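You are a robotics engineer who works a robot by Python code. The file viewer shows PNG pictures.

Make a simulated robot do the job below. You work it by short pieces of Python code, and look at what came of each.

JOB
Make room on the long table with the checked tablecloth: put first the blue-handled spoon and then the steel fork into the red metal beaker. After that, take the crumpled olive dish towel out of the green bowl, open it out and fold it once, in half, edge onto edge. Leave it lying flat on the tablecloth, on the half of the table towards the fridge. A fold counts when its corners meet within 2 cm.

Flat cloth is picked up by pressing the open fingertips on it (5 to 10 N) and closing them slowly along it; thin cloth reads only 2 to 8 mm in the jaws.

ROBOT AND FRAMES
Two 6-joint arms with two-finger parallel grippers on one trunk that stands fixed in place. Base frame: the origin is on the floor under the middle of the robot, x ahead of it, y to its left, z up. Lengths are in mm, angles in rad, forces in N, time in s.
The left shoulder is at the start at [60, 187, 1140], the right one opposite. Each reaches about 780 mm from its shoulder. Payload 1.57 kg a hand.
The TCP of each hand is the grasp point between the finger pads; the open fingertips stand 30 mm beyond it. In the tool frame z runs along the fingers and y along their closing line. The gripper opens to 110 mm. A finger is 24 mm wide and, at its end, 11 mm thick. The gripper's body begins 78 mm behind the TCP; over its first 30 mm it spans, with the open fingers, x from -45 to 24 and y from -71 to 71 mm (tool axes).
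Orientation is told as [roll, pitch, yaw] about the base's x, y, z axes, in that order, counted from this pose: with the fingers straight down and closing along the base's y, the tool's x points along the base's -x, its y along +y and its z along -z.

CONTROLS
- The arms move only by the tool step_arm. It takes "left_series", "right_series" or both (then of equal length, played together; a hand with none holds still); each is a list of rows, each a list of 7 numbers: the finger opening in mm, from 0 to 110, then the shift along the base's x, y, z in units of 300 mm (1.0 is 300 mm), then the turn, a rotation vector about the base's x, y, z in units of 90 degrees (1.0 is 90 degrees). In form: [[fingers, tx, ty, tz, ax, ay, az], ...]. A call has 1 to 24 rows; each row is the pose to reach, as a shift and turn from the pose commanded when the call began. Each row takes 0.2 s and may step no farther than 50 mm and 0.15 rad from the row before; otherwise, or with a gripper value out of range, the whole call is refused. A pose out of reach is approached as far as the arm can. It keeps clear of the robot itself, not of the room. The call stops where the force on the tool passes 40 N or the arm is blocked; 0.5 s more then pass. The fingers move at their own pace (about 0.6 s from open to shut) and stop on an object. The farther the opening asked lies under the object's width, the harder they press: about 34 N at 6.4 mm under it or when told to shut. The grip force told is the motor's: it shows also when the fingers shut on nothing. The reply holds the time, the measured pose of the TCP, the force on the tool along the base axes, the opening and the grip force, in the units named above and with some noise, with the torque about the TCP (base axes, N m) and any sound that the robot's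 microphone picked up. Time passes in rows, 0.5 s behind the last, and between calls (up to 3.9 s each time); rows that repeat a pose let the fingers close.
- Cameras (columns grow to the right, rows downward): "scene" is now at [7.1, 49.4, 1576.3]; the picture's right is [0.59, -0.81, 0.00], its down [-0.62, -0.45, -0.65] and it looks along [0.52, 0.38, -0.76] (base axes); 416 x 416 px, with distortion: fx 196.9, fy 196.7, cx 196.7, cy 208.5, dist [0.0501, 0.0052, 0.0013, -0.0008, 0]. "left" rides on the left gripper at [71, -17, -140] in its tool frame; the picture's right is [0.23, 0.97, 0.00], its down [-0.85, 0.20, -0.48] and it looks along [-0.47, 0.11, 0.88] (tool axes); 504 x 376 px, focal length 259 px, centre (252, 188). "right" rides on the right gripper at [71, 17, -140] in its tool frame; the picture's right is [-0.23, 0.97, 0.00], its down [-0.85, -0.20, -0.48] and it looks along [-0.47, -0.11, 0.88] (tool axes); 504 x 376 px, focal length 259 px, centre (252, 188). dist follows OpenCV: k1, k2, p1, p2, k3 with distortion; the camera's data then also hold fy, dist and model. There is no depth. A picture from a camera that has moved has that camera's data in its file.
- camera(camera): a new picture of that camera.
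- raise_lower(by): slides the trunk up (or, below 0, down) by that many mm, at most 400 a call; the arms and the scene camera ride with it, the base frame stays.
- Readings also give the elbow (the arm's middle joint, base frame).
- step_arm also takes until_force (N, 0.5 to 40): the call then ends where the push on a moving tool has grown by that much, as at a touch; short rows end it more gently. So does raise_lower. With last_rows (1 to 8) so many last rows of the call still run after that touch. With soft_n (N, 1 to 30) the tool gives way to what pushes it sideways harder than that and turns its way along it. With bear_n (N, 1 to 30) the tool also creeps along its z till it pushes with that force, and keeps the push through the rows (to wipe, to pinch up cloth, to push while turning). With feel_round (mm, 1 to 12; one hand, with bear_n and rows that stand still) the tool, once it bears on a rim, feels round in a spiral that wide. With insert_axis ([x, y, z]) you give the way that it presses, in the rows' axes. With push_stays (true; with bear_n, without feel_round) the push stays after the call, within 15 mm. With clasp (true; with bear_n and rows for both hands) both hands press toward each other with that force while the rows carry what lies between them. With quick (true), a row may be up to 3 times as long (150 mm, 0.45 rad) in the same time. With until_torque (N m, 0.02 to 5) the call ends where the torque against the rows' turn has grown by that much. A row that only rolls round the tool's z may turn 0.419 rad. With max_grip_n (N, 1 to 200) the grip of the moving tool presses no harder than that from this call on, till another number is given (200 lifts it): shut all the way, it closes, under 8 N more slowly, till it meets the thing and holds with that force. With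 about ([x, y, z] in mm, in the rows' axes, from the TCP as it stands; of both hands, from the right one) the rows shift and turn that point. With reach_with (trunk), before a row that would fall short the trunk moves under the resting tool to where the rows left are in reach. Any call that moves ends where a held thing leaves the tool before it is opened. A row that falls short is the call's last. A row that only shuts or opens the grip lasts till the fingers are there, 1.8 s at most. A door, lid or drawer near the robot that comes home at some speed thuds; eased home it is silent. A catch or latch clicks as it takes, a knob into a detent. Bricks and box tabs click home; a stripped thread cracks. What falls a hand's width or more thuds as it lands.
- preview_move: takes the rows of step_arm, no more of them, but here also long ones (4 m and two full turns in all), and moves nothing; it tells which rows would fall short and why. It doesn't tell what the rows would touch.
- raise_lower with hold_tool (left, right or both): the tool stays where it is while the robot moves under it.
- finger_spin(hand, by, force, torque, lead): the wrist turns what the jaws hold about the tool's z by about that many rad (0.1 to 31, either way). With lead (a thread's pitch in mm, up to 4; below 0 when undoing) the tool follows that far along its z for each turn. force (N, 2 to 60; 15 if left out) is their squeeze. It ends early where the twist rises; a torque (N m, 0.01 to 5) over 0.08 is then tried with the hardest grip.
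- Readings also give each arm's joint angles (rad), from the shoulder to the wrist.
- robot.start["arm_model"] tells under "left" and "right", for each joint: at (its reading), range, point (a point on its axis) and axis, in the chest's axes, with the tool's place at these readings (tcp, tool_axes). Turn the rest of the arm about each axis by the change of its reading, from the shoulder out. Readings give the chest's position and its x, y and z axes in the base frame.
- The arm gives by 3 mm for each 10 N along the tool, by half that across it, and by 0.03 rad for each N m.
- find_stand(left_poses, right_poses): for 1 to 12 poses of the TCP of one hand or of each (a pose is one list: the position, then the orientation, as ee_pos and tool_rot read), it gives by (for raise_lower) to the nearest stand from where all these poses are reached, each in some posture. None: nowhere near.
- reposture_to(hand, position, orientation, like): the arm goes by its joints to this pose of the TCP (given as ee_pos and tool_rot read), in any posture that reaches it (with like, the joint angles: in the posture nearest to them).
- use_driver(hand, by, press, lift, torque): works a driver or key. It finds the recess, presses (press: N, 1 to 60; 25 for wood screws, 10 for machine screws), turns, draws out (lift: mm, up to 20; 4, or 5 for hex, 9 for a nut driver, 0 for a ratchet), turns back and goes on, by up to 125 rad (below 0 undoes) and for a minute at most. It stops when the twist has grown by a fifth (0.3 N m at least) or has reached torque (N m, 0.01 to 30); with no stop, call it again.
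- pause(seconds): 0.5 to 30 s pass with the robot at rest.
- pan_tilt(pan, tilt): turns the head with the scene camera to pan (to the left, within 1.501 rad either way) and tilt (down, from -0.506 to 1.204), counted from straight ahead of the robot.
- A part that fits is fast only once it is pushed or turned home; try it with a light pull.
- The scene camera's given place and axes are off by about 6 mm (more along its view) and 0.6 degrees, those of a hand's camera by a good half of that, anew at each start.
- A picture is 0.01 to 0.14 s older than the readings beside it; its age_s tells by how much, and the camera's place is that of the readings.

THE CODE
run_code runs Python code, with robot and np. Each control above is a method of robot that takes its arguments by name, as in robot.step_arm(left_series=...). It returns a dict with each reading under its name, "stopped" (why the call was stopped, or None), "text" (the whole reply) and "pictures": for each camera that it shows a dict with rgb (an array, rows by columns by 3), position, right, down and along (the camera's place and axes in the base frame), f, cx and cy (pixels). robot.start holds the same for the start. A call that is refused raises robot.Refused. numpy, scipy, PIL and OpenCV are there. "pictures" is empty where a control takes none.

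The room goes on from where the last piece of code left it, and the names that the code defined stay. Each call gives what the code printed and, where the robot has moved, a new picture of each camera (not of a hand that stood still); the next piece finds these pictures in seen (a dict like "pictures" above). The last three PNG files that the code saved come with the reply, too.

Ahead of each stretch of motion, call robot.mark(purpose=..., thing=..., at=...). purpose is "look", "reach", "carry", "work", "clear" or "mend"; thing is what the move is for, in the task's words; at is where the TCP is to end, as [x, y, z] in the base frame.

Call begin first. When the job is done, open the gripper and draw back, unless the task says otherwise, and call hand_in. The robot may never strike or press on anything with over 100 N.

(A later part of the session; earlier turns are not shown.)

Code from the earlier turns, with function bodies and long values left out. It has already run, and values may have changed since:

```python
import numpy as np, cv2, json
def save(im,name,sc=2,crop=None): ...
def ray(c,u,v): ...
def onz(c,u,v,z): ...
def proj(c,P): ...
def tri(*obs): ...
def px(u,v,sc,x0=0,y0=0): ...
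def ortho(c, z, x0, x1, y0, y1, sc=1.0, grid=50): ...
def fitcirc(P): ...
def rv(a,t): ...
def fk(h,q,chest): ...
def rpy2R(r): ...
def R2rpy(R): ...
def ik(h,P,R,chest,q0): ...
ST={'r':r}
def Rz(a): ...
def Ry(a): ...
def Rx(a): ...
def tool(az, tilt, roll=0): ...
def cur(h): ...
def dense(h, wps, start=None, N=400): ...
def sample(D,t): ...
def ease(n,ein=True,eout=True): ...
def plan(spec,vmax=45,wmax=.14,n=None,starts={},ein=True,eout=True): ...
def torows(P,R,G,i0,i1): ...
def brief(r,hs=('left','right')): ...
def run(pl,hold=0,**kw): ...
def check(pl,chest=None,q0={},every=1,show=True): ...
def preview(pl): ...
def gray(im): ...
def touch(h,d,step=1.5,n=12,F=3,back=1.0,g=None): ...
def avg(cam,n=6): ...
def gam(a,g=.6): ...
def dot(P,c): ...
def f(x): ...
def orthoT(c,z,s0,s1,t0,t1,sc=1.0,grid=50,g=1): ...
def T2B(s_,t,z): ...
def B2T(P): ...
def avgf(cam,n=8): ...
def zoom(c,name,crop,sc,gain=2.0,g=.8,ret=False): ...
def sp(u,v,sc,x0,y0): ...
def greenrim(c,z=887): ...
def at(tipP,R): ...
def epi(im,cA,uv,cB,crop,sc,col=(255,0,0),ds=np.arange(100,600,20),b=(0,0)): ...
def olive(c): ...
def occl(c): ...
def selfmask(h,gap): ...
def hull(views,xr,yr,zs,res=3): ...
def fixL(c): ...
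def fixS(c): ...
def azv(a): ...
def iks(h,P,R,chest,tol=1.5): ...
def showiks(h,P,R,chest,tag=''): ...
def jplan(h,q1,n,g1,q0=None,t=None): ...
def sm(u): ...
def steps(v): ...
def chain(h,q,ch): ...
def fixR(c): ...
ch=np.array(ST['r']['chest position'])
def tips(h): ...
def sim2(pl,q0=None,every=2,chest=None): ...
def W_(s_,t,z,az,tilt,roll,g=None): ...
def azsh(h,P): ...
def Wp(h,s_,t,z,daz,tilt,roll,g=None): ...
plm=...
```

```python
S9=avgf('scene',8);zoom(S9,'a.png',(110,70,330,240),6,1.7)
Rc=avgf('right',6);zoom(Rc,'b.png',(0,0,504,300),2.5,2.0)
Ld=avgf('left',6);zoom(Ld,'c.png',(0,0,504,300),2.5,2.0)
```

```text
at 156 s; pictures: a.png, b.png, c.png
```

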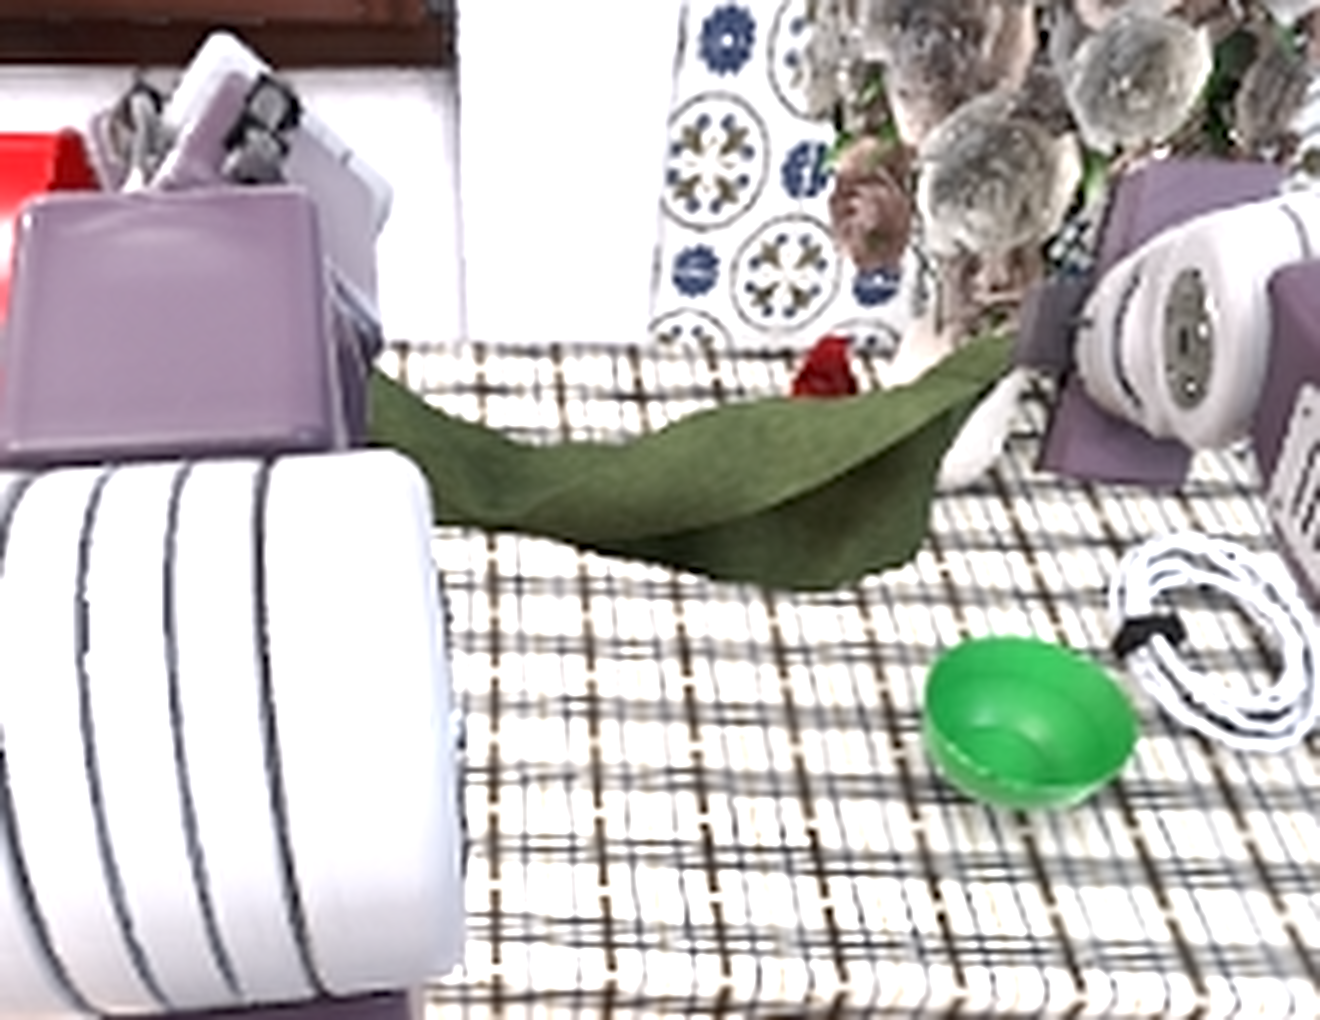

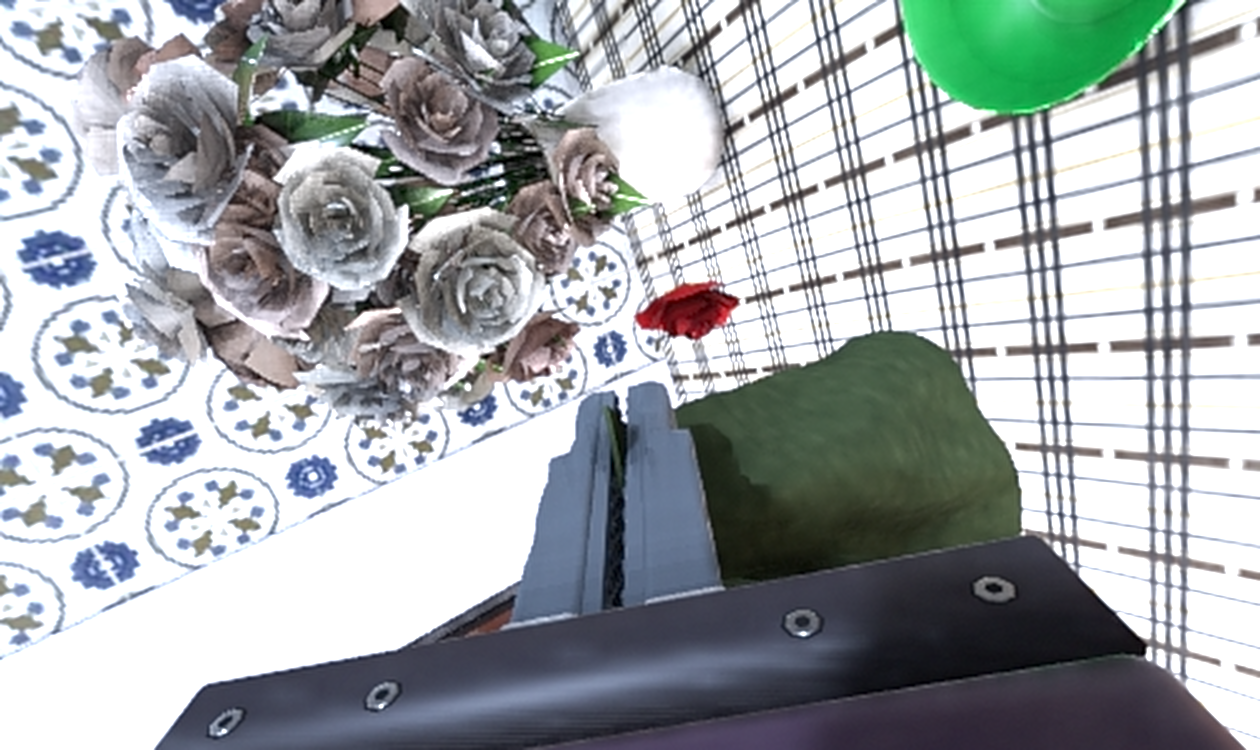

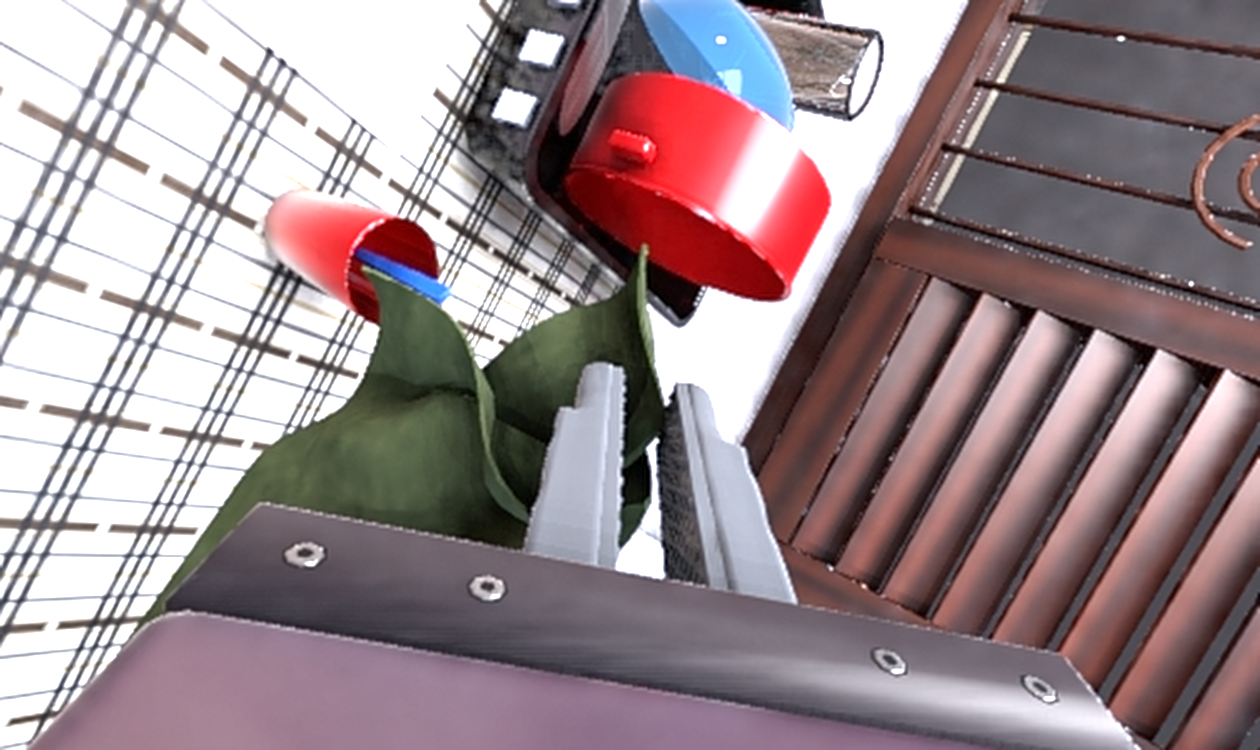

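```python
ch=np.array(ST['r']['chest position'])
pls=plan({'left':[Wp('left',175,140,1140,0,53,-70),Wp('left',280,140,1010,0,50,-42),Wp('left',460,140,915,0,48,-12)],
          'right':[Wp('right',560,140,1340,-6,68,120),Wp('right',505,150,1415,-4,81,160)]},vmax=32,wmax=.12)
qs=sim2(pls,every=1);preview(pls)
```

```text
0 L [ 134.  139. 1230.] [ 0.87 -0.17  2.04 -0.73  0.44 -0.68] 0 | R [ 588.  130. 1230.] [-0.73  0.56  1.06 -0.26  0.57 -1.27] 0 | sep 454 gap 277
1 L [ 138.  139. 1220.] [ 0.88 -0.17  2.07 -0.71  0.4  -0.68] 0 | R [ 587.  131. 1237.] [-0.73  0.56  1.05 -0.26  0.57 -1.29] 0 | sep 450 gap 276
2 L [ 146.  139. 1199.] [ 0.9  -0.17  2.14 -0.68  0.3  -0.66] 0 | R [ 585.  132. 1251.] [-0.74  0.56  1.02 -0.28  0.58 -1.34] 0 | sep 442 gap 274
3 L [ 158.  140. 1171.] [ 0.93 -0.15  2.23 -0.63  0.17 -0.65] 0 | R [ 581.  133. 1271.] [-0.75  0.55  0.99 -0.29  0.59 -1.41] 0 | sep 434 gap 273
4 L [ 172.  140. 1144.] [ 0.95 -0.12  2.31 -0.45  0.03 -0.78] 0 | R [ 577.  135. 1289.] [-0.76  0.54  0.95 -0.3   0.6  -1.49] 0 | sep 429 gap 272
5 L [ 188.  140. 1118.] [ 0.93 -0.08  2.38 -0.16 -0.07 -1.  ] 0 | R [ 572.  136. 1306.] [-0.77  0.54  0.92 -0.3   0.6  -1.57] 0 | sep 428 gap 272
6 L [ 205.  140. 1092.] [ 0.89 -0.02  2.43 -0.1  -0.16 -0.98] 0 | R [ 567.  138. 1321.] [-0.77  0.54  0.9  -0.3   0.59 -1.65] 0 | sep 429 gap 272
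7 L [ 225.  140. 1066.] [ 0.85  0.04  2.48 -0.06 -0.27 -0.92] 0 | R [ 562.  139. 1335.] [-0.78  0.54  0.88 -0.3   0.58 -1.74] 0 | sep 431 gap 270
8 L [ 245.  140. 1042.] [ 0.8   0.12  2.52 -0.04 -0.37 -0.85] 0 | R [ 557.  141. 1347.] [-0.79  0.53  0.86 -0.31  0.57 -1.82] 0 | sep 436 gap 266
9 L [ 267.  140. 1021.] [ 0.74  0.19  2.55 -0.02 -0.47 -0.78] 0 | R [ 552.  142. 1358.] [-0.8   0.54  0.85 -0.32  0.56 -1.89] 0 | sep 441 gap 258
10 L [ 290.  140. 1002.] [ 0.69  0.27  2.56 -0.01 -0.54 -0.7 ] 0 | R [ 546.  143. 1369.] [-0.81  0.54  0.83 -0.33  0.54 -1.96] 0 | sep 447 gap 250
11 L [315. 140. 984.] [ 0.63  0.34  2.55 -0.01 -0.59 -0.62] 0 | R [ 540.  145. 1379.] [-0.81  0.54  0.82 -0.34  0.53 -2.04] 0 | sep 455 gap 240
12 L [341. 140. 967.] [ 0.57  0.41  2.54 -0.01 -0.64 -0.54] 0 | R [ 534.  146. 1388.] [-0.82  0.54  0.81 -0.34  0.51 -2.12] 0 | sep 463 gap 230
13 L [368. 140. 952.] [ 0.51  0.48  2.51 -0.01 -0.68 -0.46] 0 | R [ 527.  147. 1397.] [-0.83  0.54  0.8  -0.34  0.49 -2.21] 0 | sep 472 gap 219
14 L [397. 140. 938.] [ 0.45  0.54  2.48 -0.01 -0.71 -0.38] 0 | R [ 520.  148. 1404.] [-0.83  0.54  0.79 -0.33  0.47 -2.3 ] 0 | sep 482 gap 208
15 L [427. 140. 926.] [ 0.38  0.6   2.44 -0.01 -0.73 -0.29] 0 | R [ 513.  149. 1410.] [-0.84  0.54  0.79 -0.32  0.44 -2.39] 0 | sep 492 gap 196
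16 L [449. 140. 918.] [ 0.33  0.64  2.41 -0.01 -0.74 -0.24] 0 | R [ 508.  150. 1414.] [-0.84  0.54  0.8  -0.31  0.42 -2.46] 0 | sep 499 gap 189
17 L [460. 140. 915.] [ 0.31  0.66  2.39 -0.   -0.75 -0.21] 0 | R [ 505.  150. 1415.] [-0.84  0.54  0.8  -0.3   0.41 -2.5 ] 0 | sep 502 gap 185
every row is in reach
at 156 s; pictures: scene
```

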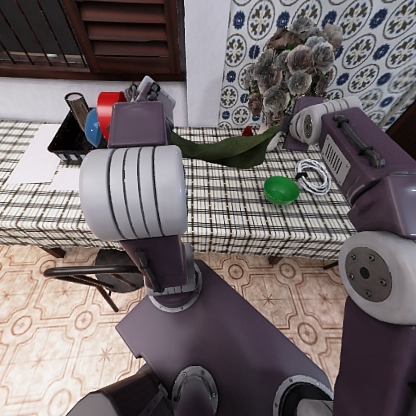

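```python
pls=plan({'left':[Wp('left',165,160,1150,0,53,-72),Wp('left',280,180,1015,0,49,-42),Wp('left',460,165,915,0,46,-12)],
          'right':[Wp('right',560,142,1340,-6,69,120),Wp('right',505,158,1415,-4,82,160)]},vmax=32,wmax=.12)
qs=sim2(pls,every=3)
pv=robot.preview_move(**{h+'_series':torows(*v,0,len(v[0])-1) for h,v in pls.items()})['text'];print(pv)
if 'every row' in pv:
    robot.mark(purpose='work',thing='olive dish towel',at=list(pls['right'][0][-1]))
    r=run(pls)
```

```text
0 L [ 134.  139. 1230.] [ 0.87 -0.17  2.04 -0.73  0.44 -0.68] 0 | R [ 588.  130. 1230.] [-0.73  0.56  1.06 -0.26  0.57 -1.27] 0 | sep 454 gap 277
3 L [ 154.  154. 1172.] [ 0.94 -0.1   2.18 -0.52  0.16 -0.78] 0 | R [ 581.  134. 1270.] [-0.75  0.55  1.   -0.3   0.58 -1.4 ] 0 | sep 438 gap 275
6 L [ 200.  171. 1095.] [ 0.89  0.07  2.29 -0.13 -0.11 -0.95] 0 | R [ 568.  139. 1321.] [-0.77  0.53  0.92 -0.32  0.56 -1.63] 0 | sep 433 gap 274
9 L [ 267.  179. 1025.] [ 0.74  0.26  2.37 -0.01 -0.35 -0.78] 0 | R [ 552.  145. 1357.] [-0.8   0.53  0.87 -0.35  0.52 -1.86] 0 | sep 438 gap 257
12 L [341. 180. 971.] [ 0.58  0.45  2.35 -0.02 -0.47 -0.53] 0 | R [ 534.  150. 1388.] [-0.82  0.55  0.81 -0.36  0.48 -2.1 ] 0 | sep 460 gap 230
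15 L [427. 170. 927.] [ 0.4   0.61  2.3  -0.01 -0.57 -0.29] 0 | R [ 513.  156. 1410.] [-0.84  0.57  0.77 -0.33  0.42 -2.38] 0 | sep 490 gap 198
17 L [460. 165. 915.] [ 0.33  0.67  2.27 -0.   -0.6  -0.21] 0 | R [ 505.  158. 1415.] [-0.84  0.57  0.76 -0.31  0.4  -2.49] 0 | sep 502 gap 186
left hand would fall short: row 5 (row 5: the arm can't take that pose from this posture; short by 10.0 mm and 0.017 rad; another posture of the arm reaches the last pose; with reach_with the robot looks for a place from which the rows are in reach)
at 156 s; pictures: scene
```

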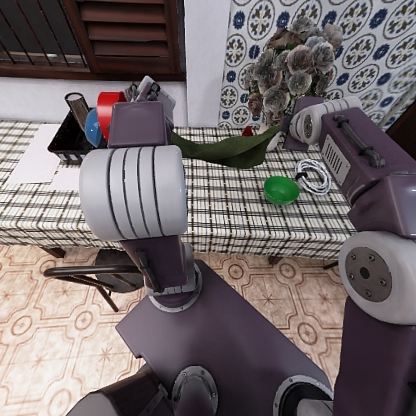

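```python
S9=avgf('scene',8);zoom(S9,'a.png',(170,10,330,230),5,1.7)
Rc=avgf('right',6);zoom(Rc,'b.png',(0,0,504,300),2,2.0)
Ld=avgf('left',6);zoom(Ld,'c.png',(60,0,460,300),3,2.0)
```

```text
at 156 s; pictures: a.png, b.png, c.png
```

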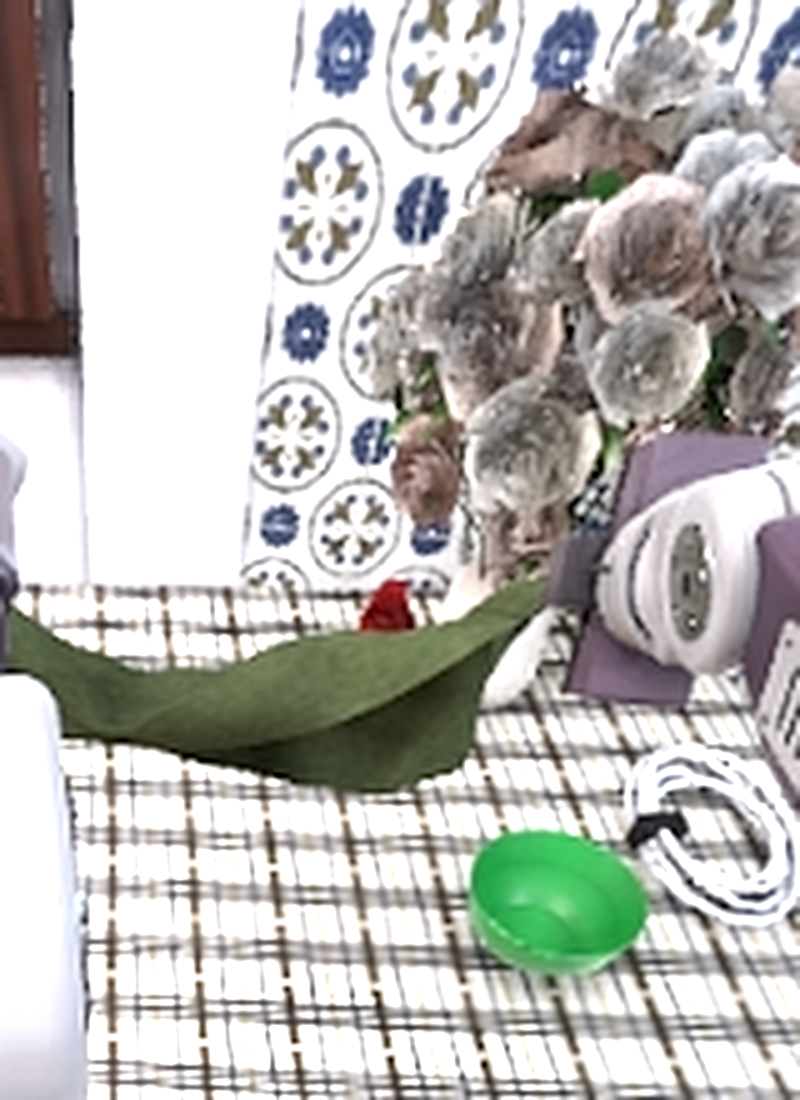

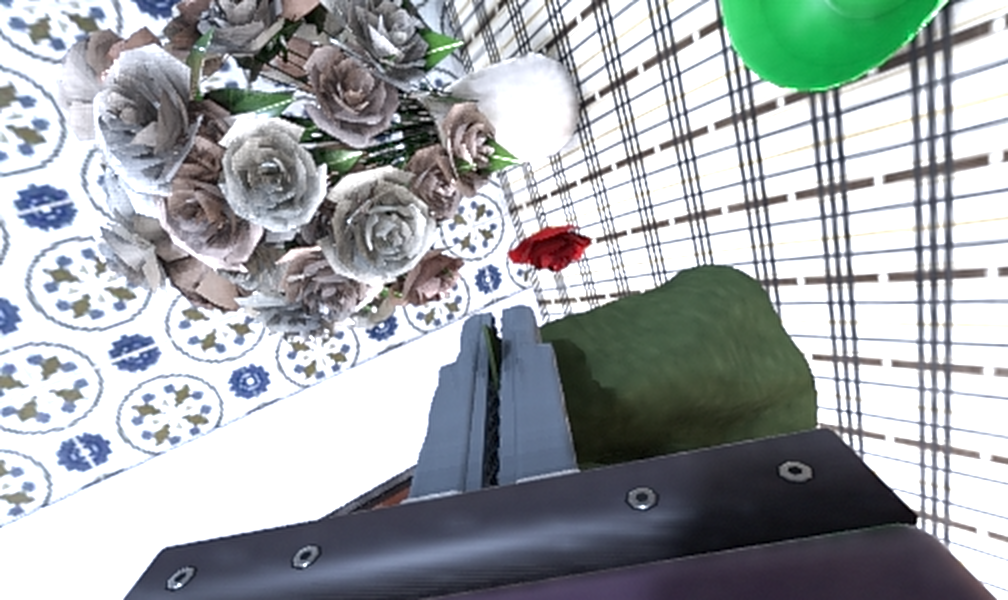

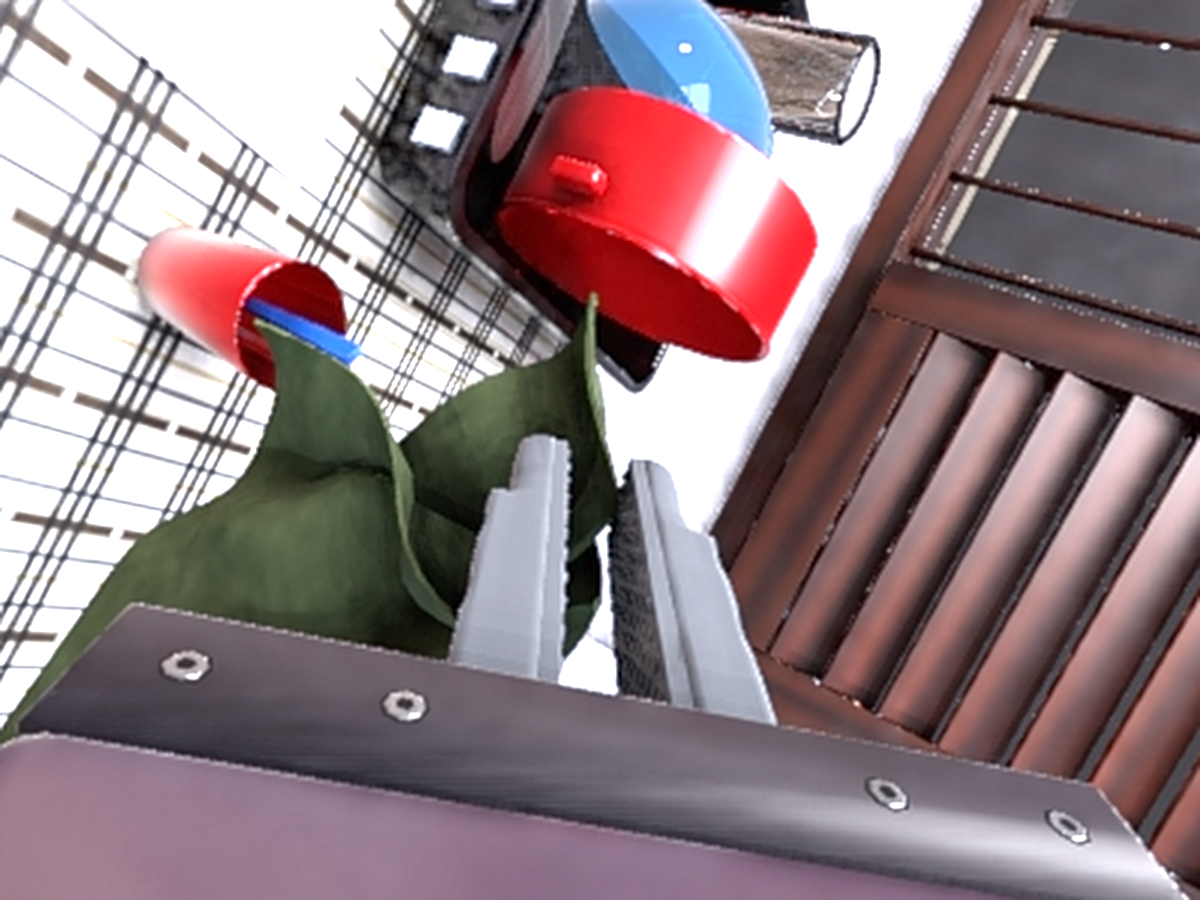

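```python
pls=plan({'left':[Wp('left',145,152,1205,0,48,-84),Wp('left',175,168,1140,0,49,-70),Wp('left',215,176,1080,0,50,-58),Wp('left',285,180,1010,0,49,-42),Wp('left',460,165,915,0,46,-12)],
          'right':[Wp('right',560,142,1340,-6,69,120),Wp('right',505,158,1415,-4,82,160)]},vmax=32,wmax=.12)
qs=sim2(pls,every=1)
pv=robot.preview_move(**{h+'_series':torows(*v,0,len(v[0])-1) for h,v in pls.items()})['text'];print(pv)
if 'every row' in pv:
    robot.mark(purpose='work',thing='olive dish towel',at=list(pls['right'][0][-1]))
    r=run(pls)
```

```text
0 L [ 134.  139. 1230.] [ 0.87 -0.17  2.04 -0.73  0.44 -0.68] 0 | R [ 588.  130. 1230.] [-0.73  0.56  1.06 -0.26  0.57 -1.27] 0 | sep 454 gap 277
1 L [ 134.  141. 1229.] [ 0.89 -0.16  2.02 -0.61  0.43 -0.81] 0 | R [ 587.  130. 1236.] [-0.73  0.56  1.05 -0.26  0.57 -1.28] 0 | sep 453 gap 276
2 L [ 136.  144. 1223.] [ 0.94 -0.15  1.99 -0.39  0.42 -1.05] 0 | R [ 585.  131. 1248.] [-0.74  0.56  1.03 -0.28  0.57 -1.32] 0 | sep 450 gap 275
3 L [ 142.  149. 1212.] [ 0.99 -0.11  1.97 -0.12  0.43 -1.34] 0 | R [ 582.  133. 1264.] [-0.75  0.55  1.01 -0.29  0.58 -1.38] 0 | sep 444 gap 275
4 L [ 149.  155. 1196.] [ 1.   -0.08  1.98  0.02  0.4  -1.44] 0 | R [ 579.  135. 1279.] [-0.76  0.54  0.98 -0.31  0.58 -1.43] 0 | sep 439 gap 275
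5 L [ 160.  161. 1170.] [ 0.98 -0.05  2.06  0.03  0.29 -1.36] 0 | R [ 575.  136. 1294.] [-0.76  0.54  0.96 -0.31  0.58 -1.5 ] 0 | sep 434 gap 275
6 L [ 174.  167. 1143.] [ 0.94 -0.01  2.14  0.01  0.16 -1.24] 0 | R [ 572.  138. 1308.] [-0.77  0.54  0.94 -0.32  0.57 -1.56] 0 | sep 432 gap 275
7 L [ 188.  172. 1119.] [ 0.91  0.03  2.2   0.11  0.05 -1.26] 0 | R [ 568.  139. 1321.] [-0.77  0.53  0.92 -0.32  0.56 -1.63] 0 | sep 432 gap 274
8 L [ 203.  174. 1095.] [ 0.88  0.08  2.26 -0.08 -0.06 -0.99] 0 | R [ 563.  141. 1332.] [-0.78  0.53  0.91 -0.32  0.55 -1.7 ] 0 | sep 432 gap 272
9 L [ 221.  177. 1073.] [ 0.84  0.13  2.31 -0.02 -0.16 -0.97] 0 | R [ 559.  142. 1342.] [-0.78  0.53  0.9  -0.32  0.53 -1.77] 0 | sep 434 gap 270
10 L [ 240.  178. 1051.] [ 0.8   0.19  2.33 -0.02 -0.24 -0.89] 0 | R [ 555.  144. 1352.] [-0.79  0.53  0.88 -0.34  0.53 -1.83] 0 | sep 437 gap 264
11 L [ 260.  179. 1031.] [ 0.76  0.25  2.36 -0.02 -0.32 -0.81] 0 | R [ 550.  145. 1361.] [-0.8   0.53  0.86 -0.35  0.52 -1.88] 0 | sep 441 gap 258
12 L [ 282.  180. 1012.] [ 0.71  0.31  2.37 -0.01 -0.4  -0.74] 0 | R [ 545.  147. 1370.] [-0.81  0.54  0.85 -0.36  0.51 -1.95] 0 | sep 445 gap 251
13 L [304. 180. 996.] [ 0.66  0.36  2.37 -0.01 -0.43 -0.67] 0 | R [ 540.  148. 1378.] [-0.81  0.54  0.83 -0.36  0.5  -2.01] 0 | sep 451 gap 242
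14 L [328. 179. 980.] [ 0.61  0.42  2.37 -0.01 -0.47 -0.59] 0 | R [ 535.  150. 1386.] [-0.82  0.55  0.81 -0.36  0.48 -2.08] 0 | sep 457 gap 234
15 L [352. 177. 964.] [ 0.56  0.47  2.36 -0.01 -0.5  -0.52] 0 | R [ 529.  152. 1394.] [-0.83  0.55  0.8  -0.36  0.47 -2.16] 0 | sep 465 gap 225
16 L [377. 175. 950.] [ 0.51  0.52  2.34 -0.01 -0.53 -0.44] 0 | R [ 524.  153. 1400.] [-0.83  0.56  0.78 -0.35  0.45 -2.24] 0 | sep 474 gap 216
17 L [403. 172. 937.] [ 0.45  0.57  2.32 -0.01 -0.55 -0.36] 0 | R [ 518.  155. 1406.] [-0.83  0.56  0.77 -0.34  0.44 -2.32] 0 | sep 483 gap 206
18 L [430. 169. 926.] [ 0.39  0.62  2.3  -0.01 -0.58 -0.29] 0 | R [ 512.  156. 1411.] [-0.84  0.57  0.77 -0.33  0.42 -2.4 ] 0 | sep 492 gap 196
19 L [450. 166. 918.] [ 0.35  0.65  2.28 -0.01 -0.59 -0.23] 0 | R [ 507.  157. 1414.] [-0.84  0.57  0.76 -0.31  0.4  -2.46] 0 | sep 499 gap 190
20 L [460. 165. 915.] [ 0.33  0.67  2.27 -0.   -0.6  -0.21] 0 | R [ 505.  158. 1415.] [-0.84  0.57  0.76 -0.31  0.4  -2.49] 0 | sep 502 gap 186
every row is in reach
t 161.0 stopped: None
  left [498.4, 337.2, 936.4] [0.215, -0.782, 0.025] F [0.6, -0.4, 0.8] gap 2.4 grip 31.0 q [0.33, 0.66, 0.0, 2.274, -0.005, -0.599, -0.211]
  right [519.4, 283.9, 1419.8] [-1.182, 1.191, 2.657] F [0.0, -0.6, -1.3] gap 1.9 grip 34.2 q [-0.841, 0.56, 0.0, 0.775, -0.309, 0.393, -2.484]
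   left joints allow a turn about the tool's z of: [2.793, -3.142] | right joints allow a turn about the tool's z of: [5.411, -0.524] | chest position: [1.9, 2.1, 1137.8]
at 161 s; pictures: scene, right, left
```

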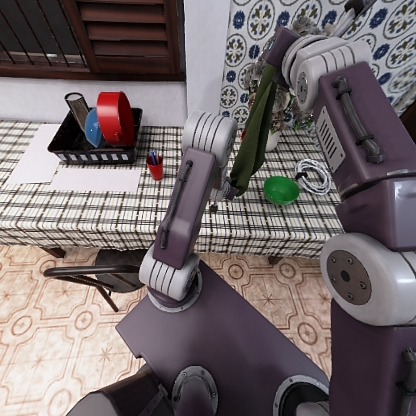

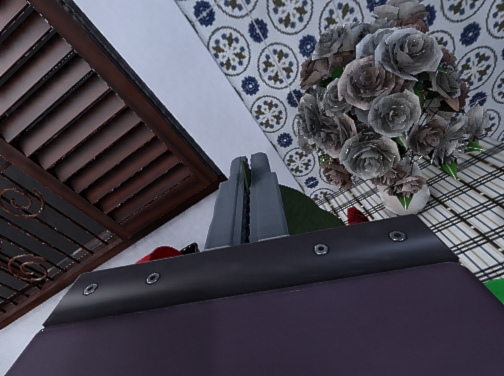

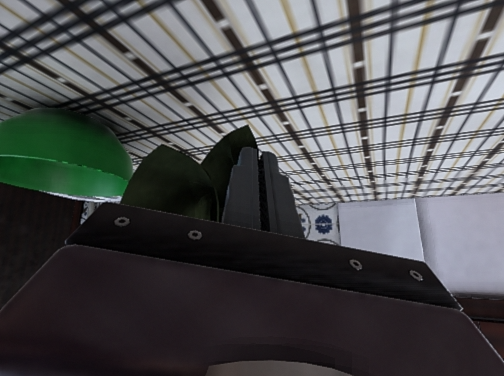

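```python
S9=avgf('scene',10);zoom(S9,'a.png',(200,60,300,220),7,2.0)
Ld=avgf('left',10);zoom(Ld,'b.png',(100,100,330,250),6,3.0)
```

```text
at 163 s; pictures: a.png, b.png
```

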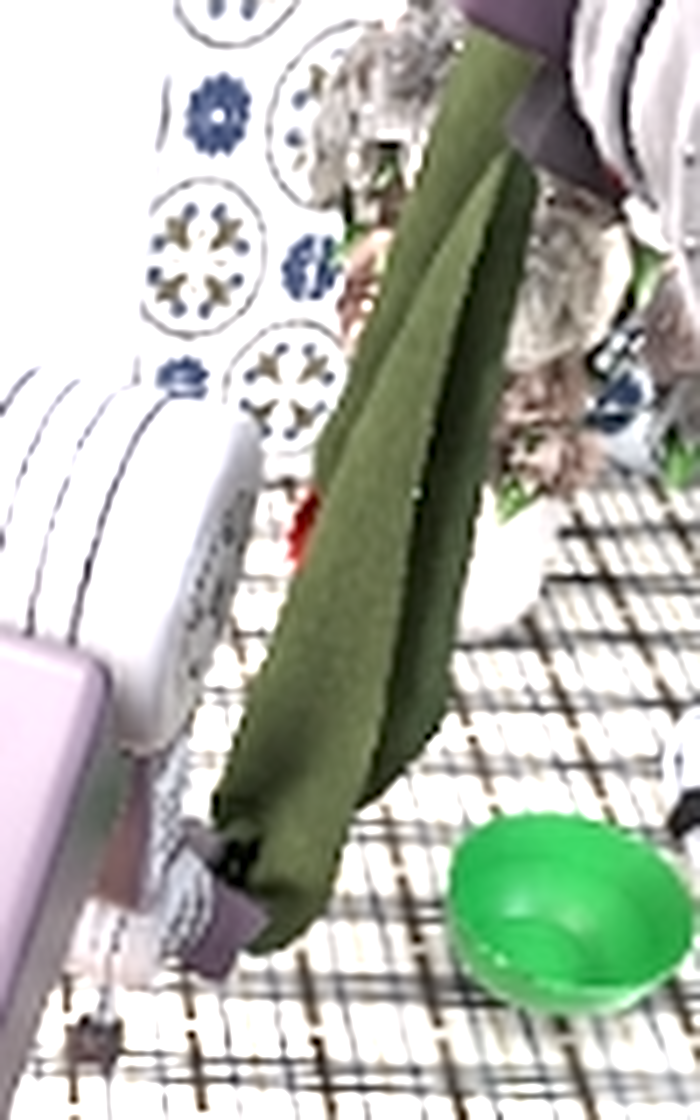

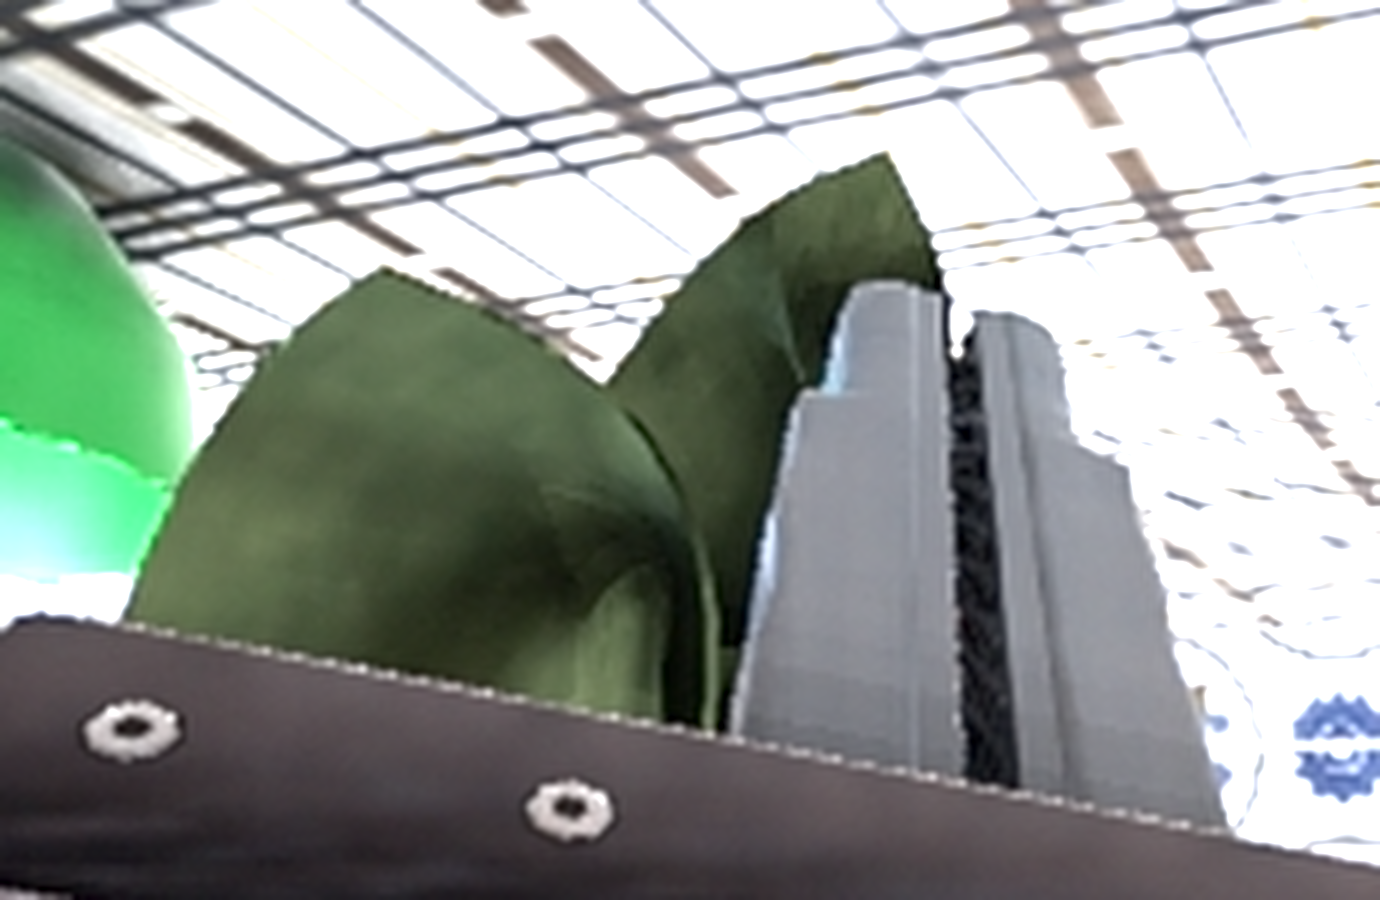

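```python
p,R,_=cur('left');fw=azv(azsh('left',p))
robot.mark(purpose='clear',thing='olive dish towel',at=list(p-65*fw+[0,0,10]))
pl=plan({'left':[(p+[0,0,.1],None,22),(p-10*fw,None,44),(p-65*fw+[0,0,10],None,50)]},vmax=16,n=8)
sim2(pl,every=8)
r=run(pl)
```

```text
0 L [461. 166. 916.] [ 0.33  0.67  2.26 -0.01 -0.59 -0.21] 0 | R [ 506.  155. 1418.] [-0.84  0.56  0.78 -0.31  0.39 -2.48] 0 | sep 504 gap 188
8 L [437. 105. 926.] [ 0.33  0.56  2.54 -0.01 -0.76 -0.21] 0 | R [ 506.  155. 1418.] [-0.84  0.56  0.78 -0.31  0.39 -2.48] 0 | sep 499 gap 187
t 166.6 stopped: None
  left [435.9, 318.1, 945.6] [0.212, -0.778, 0.027] F [0.6, 0.3, -0.4] gap 50.1 grip 0.0 q [0.333, 0.552, 0.0, 2.548, -0.01, -0.761, -0.209]
   left joints allow a turn about the tool's z of: [2.793, -3.142] | chest position: [1.8, 2.1, 1137.8]
at 167 s; pictures: scene, left
```

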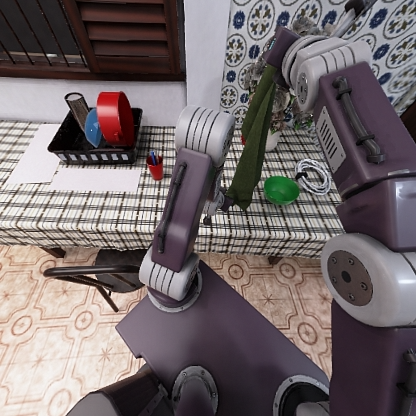

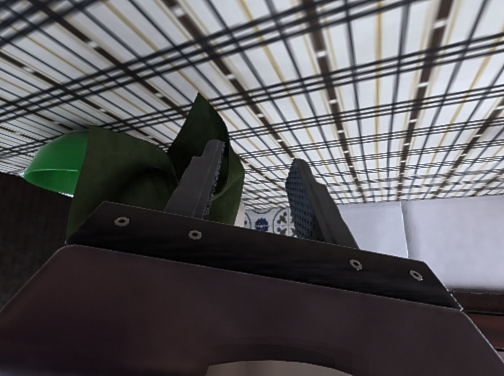

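```python
S9=avgf('scene',10);zoom(S9,'a.png',(200,60,300,230),7,2.0)
Ld=avgf('left',10);zoom(Ld,'b.png',(80,50,360,260),5,2.8)
```

```text
at 169 s; pictures: a.png, b.png
```

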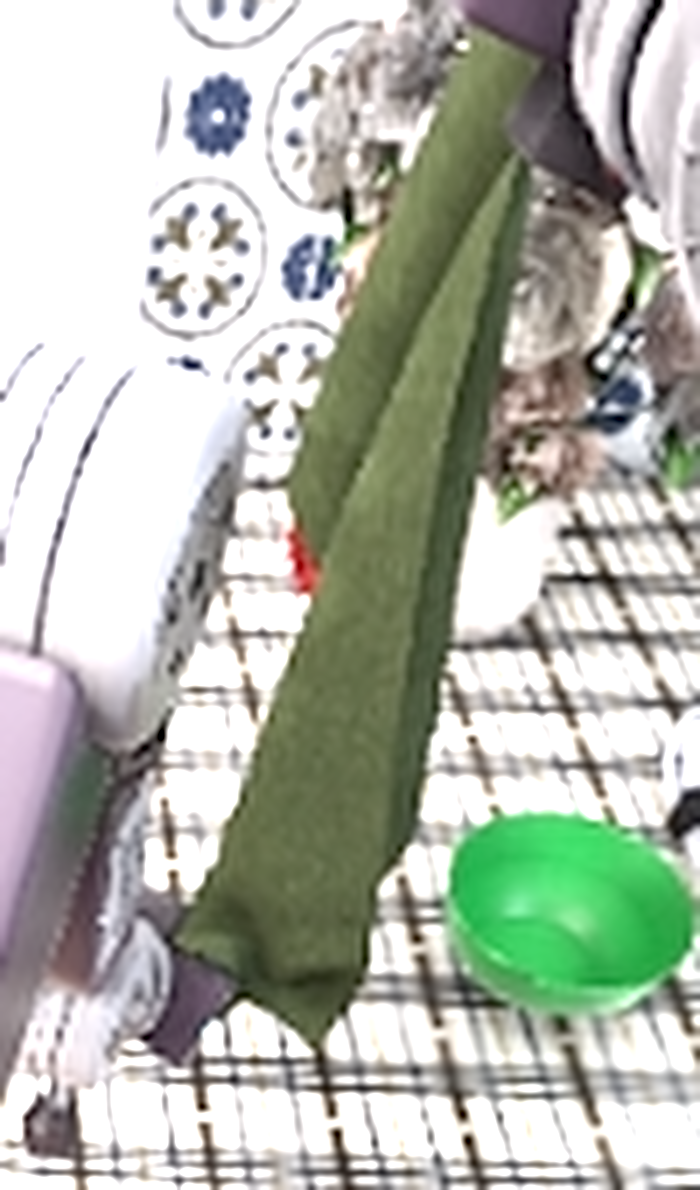

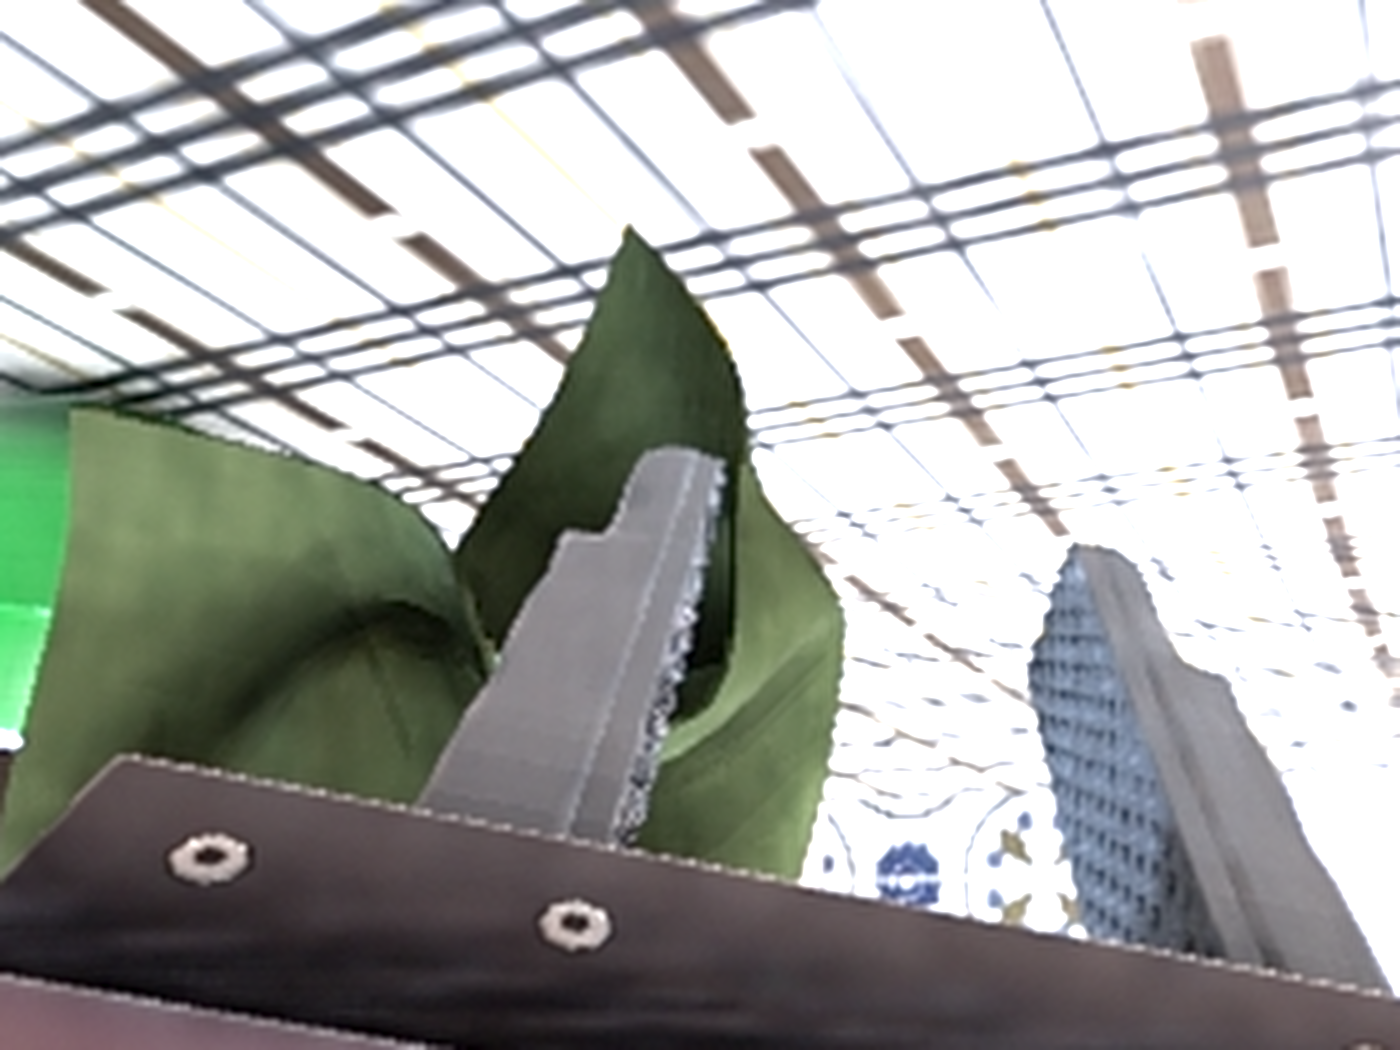

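```python
import inspect
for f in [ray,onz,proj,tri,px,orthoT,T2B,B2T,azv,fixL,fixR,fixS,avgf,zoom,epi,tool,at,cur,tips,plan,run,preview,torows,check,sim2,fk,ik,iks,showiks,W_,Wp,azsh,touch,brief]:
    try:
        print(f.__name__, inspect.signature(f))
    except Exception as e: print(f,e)
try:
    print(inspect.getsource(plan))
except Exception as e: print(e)
S=avgf('scene',6); L=avgf('left',6); Rr=avgf('right',6)
print(S.keys())
zoom(S,'s.png',(0,0,416,416),2)
zoom(L,'l.png',(0,0,504,376),2)
zoom(Rr,'r.png',(0,0,504,376),2)
```

```text
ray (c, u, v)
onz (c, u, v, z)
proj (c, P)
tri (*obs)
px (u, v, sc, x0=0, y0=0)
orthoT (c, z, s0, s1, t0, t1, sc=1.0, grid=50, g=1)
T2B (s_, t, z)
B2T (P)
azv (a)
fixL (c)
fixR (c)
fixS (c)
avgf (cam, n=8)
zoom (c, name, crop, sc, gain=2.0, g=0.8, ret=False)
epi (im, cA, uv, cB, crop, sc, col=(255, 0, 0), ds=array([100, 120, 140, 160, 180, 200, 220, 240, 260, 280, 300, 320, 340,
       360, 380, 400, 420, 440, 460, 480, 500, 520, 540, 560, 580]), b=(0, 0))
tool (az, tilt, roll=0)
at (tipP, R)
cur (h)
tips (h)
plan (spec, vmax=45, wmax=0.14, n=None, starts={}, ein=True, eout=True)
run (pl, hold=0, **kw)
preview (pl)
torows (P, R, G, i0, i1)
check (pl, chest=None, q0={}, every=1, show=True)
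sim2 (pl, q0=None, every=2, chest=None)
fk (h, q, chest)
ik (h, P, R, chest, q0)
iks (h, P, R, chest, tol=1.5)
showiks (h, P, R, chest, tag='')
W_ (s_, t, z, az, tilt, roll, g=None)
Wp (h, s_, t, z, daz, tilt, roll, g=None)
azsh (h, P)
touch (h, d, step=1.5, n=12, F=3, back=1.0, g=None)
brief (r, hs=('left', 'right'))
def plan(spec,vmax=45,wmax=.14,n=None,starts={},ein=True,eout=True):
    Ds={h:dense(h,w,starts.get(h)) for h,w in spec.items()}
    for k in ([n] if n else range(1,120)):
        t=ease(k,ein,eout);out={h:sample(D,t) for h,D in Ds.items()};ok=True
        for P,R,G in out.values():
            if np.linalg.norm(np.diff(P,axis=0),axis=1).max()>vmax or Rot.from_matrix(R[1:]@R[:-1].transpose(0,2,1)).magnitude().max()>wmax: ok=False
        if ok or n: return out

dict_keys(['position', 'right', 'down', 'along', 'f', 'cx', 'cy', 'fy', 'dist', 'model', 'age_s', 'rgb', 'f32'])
at 169 s; pictures: s.png, l.png, r.png
```

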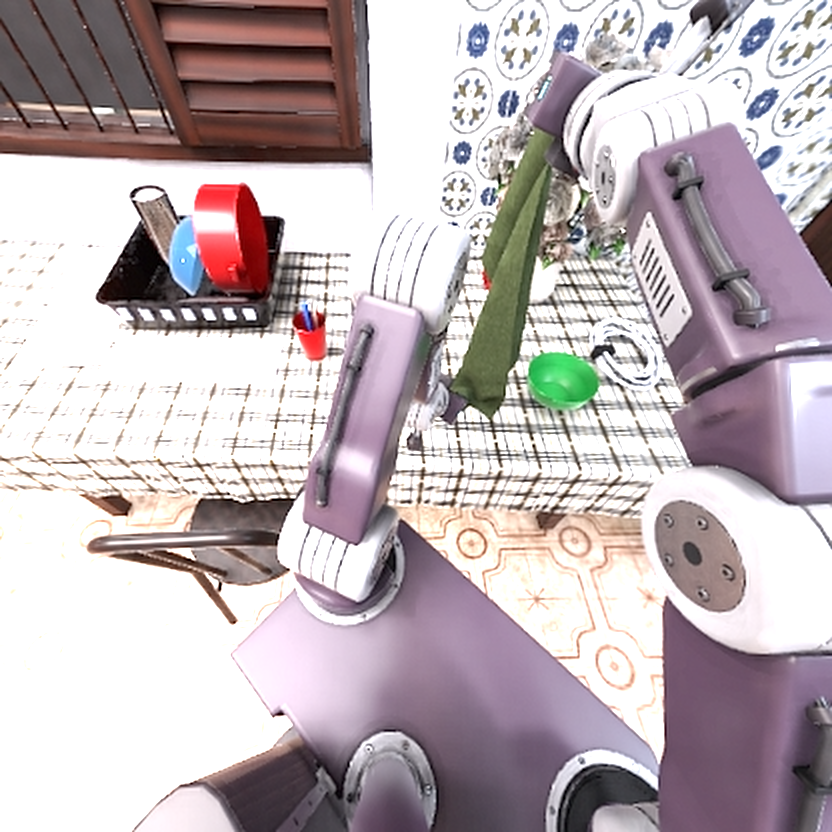

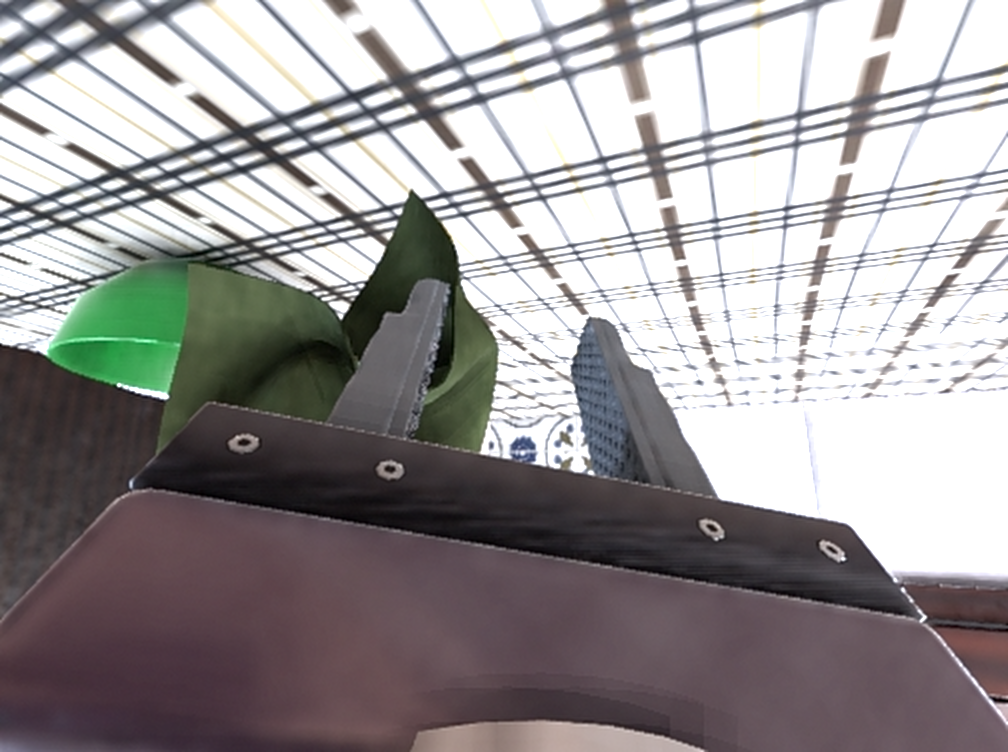

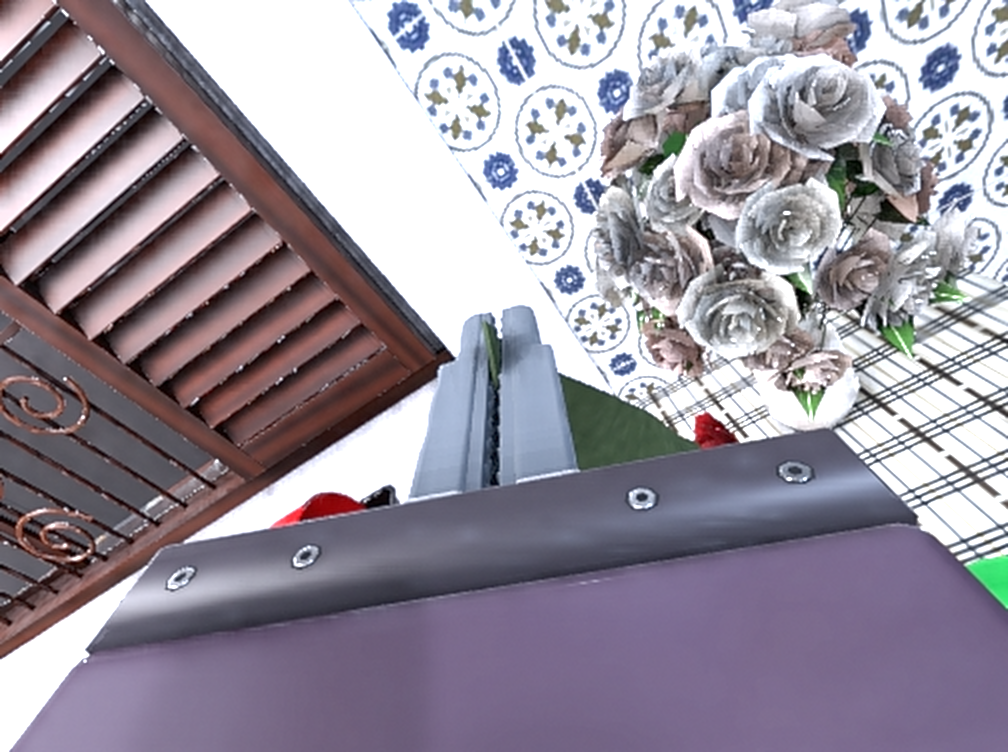

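```python
zoom(S,'s.png',(200,60,300,230),7,gain=1.8)
zoom(L,'l.png',(60,70,280,250),5,gain=2.5)
```

```text
at 169 s; pictures: s.png, l.png
```

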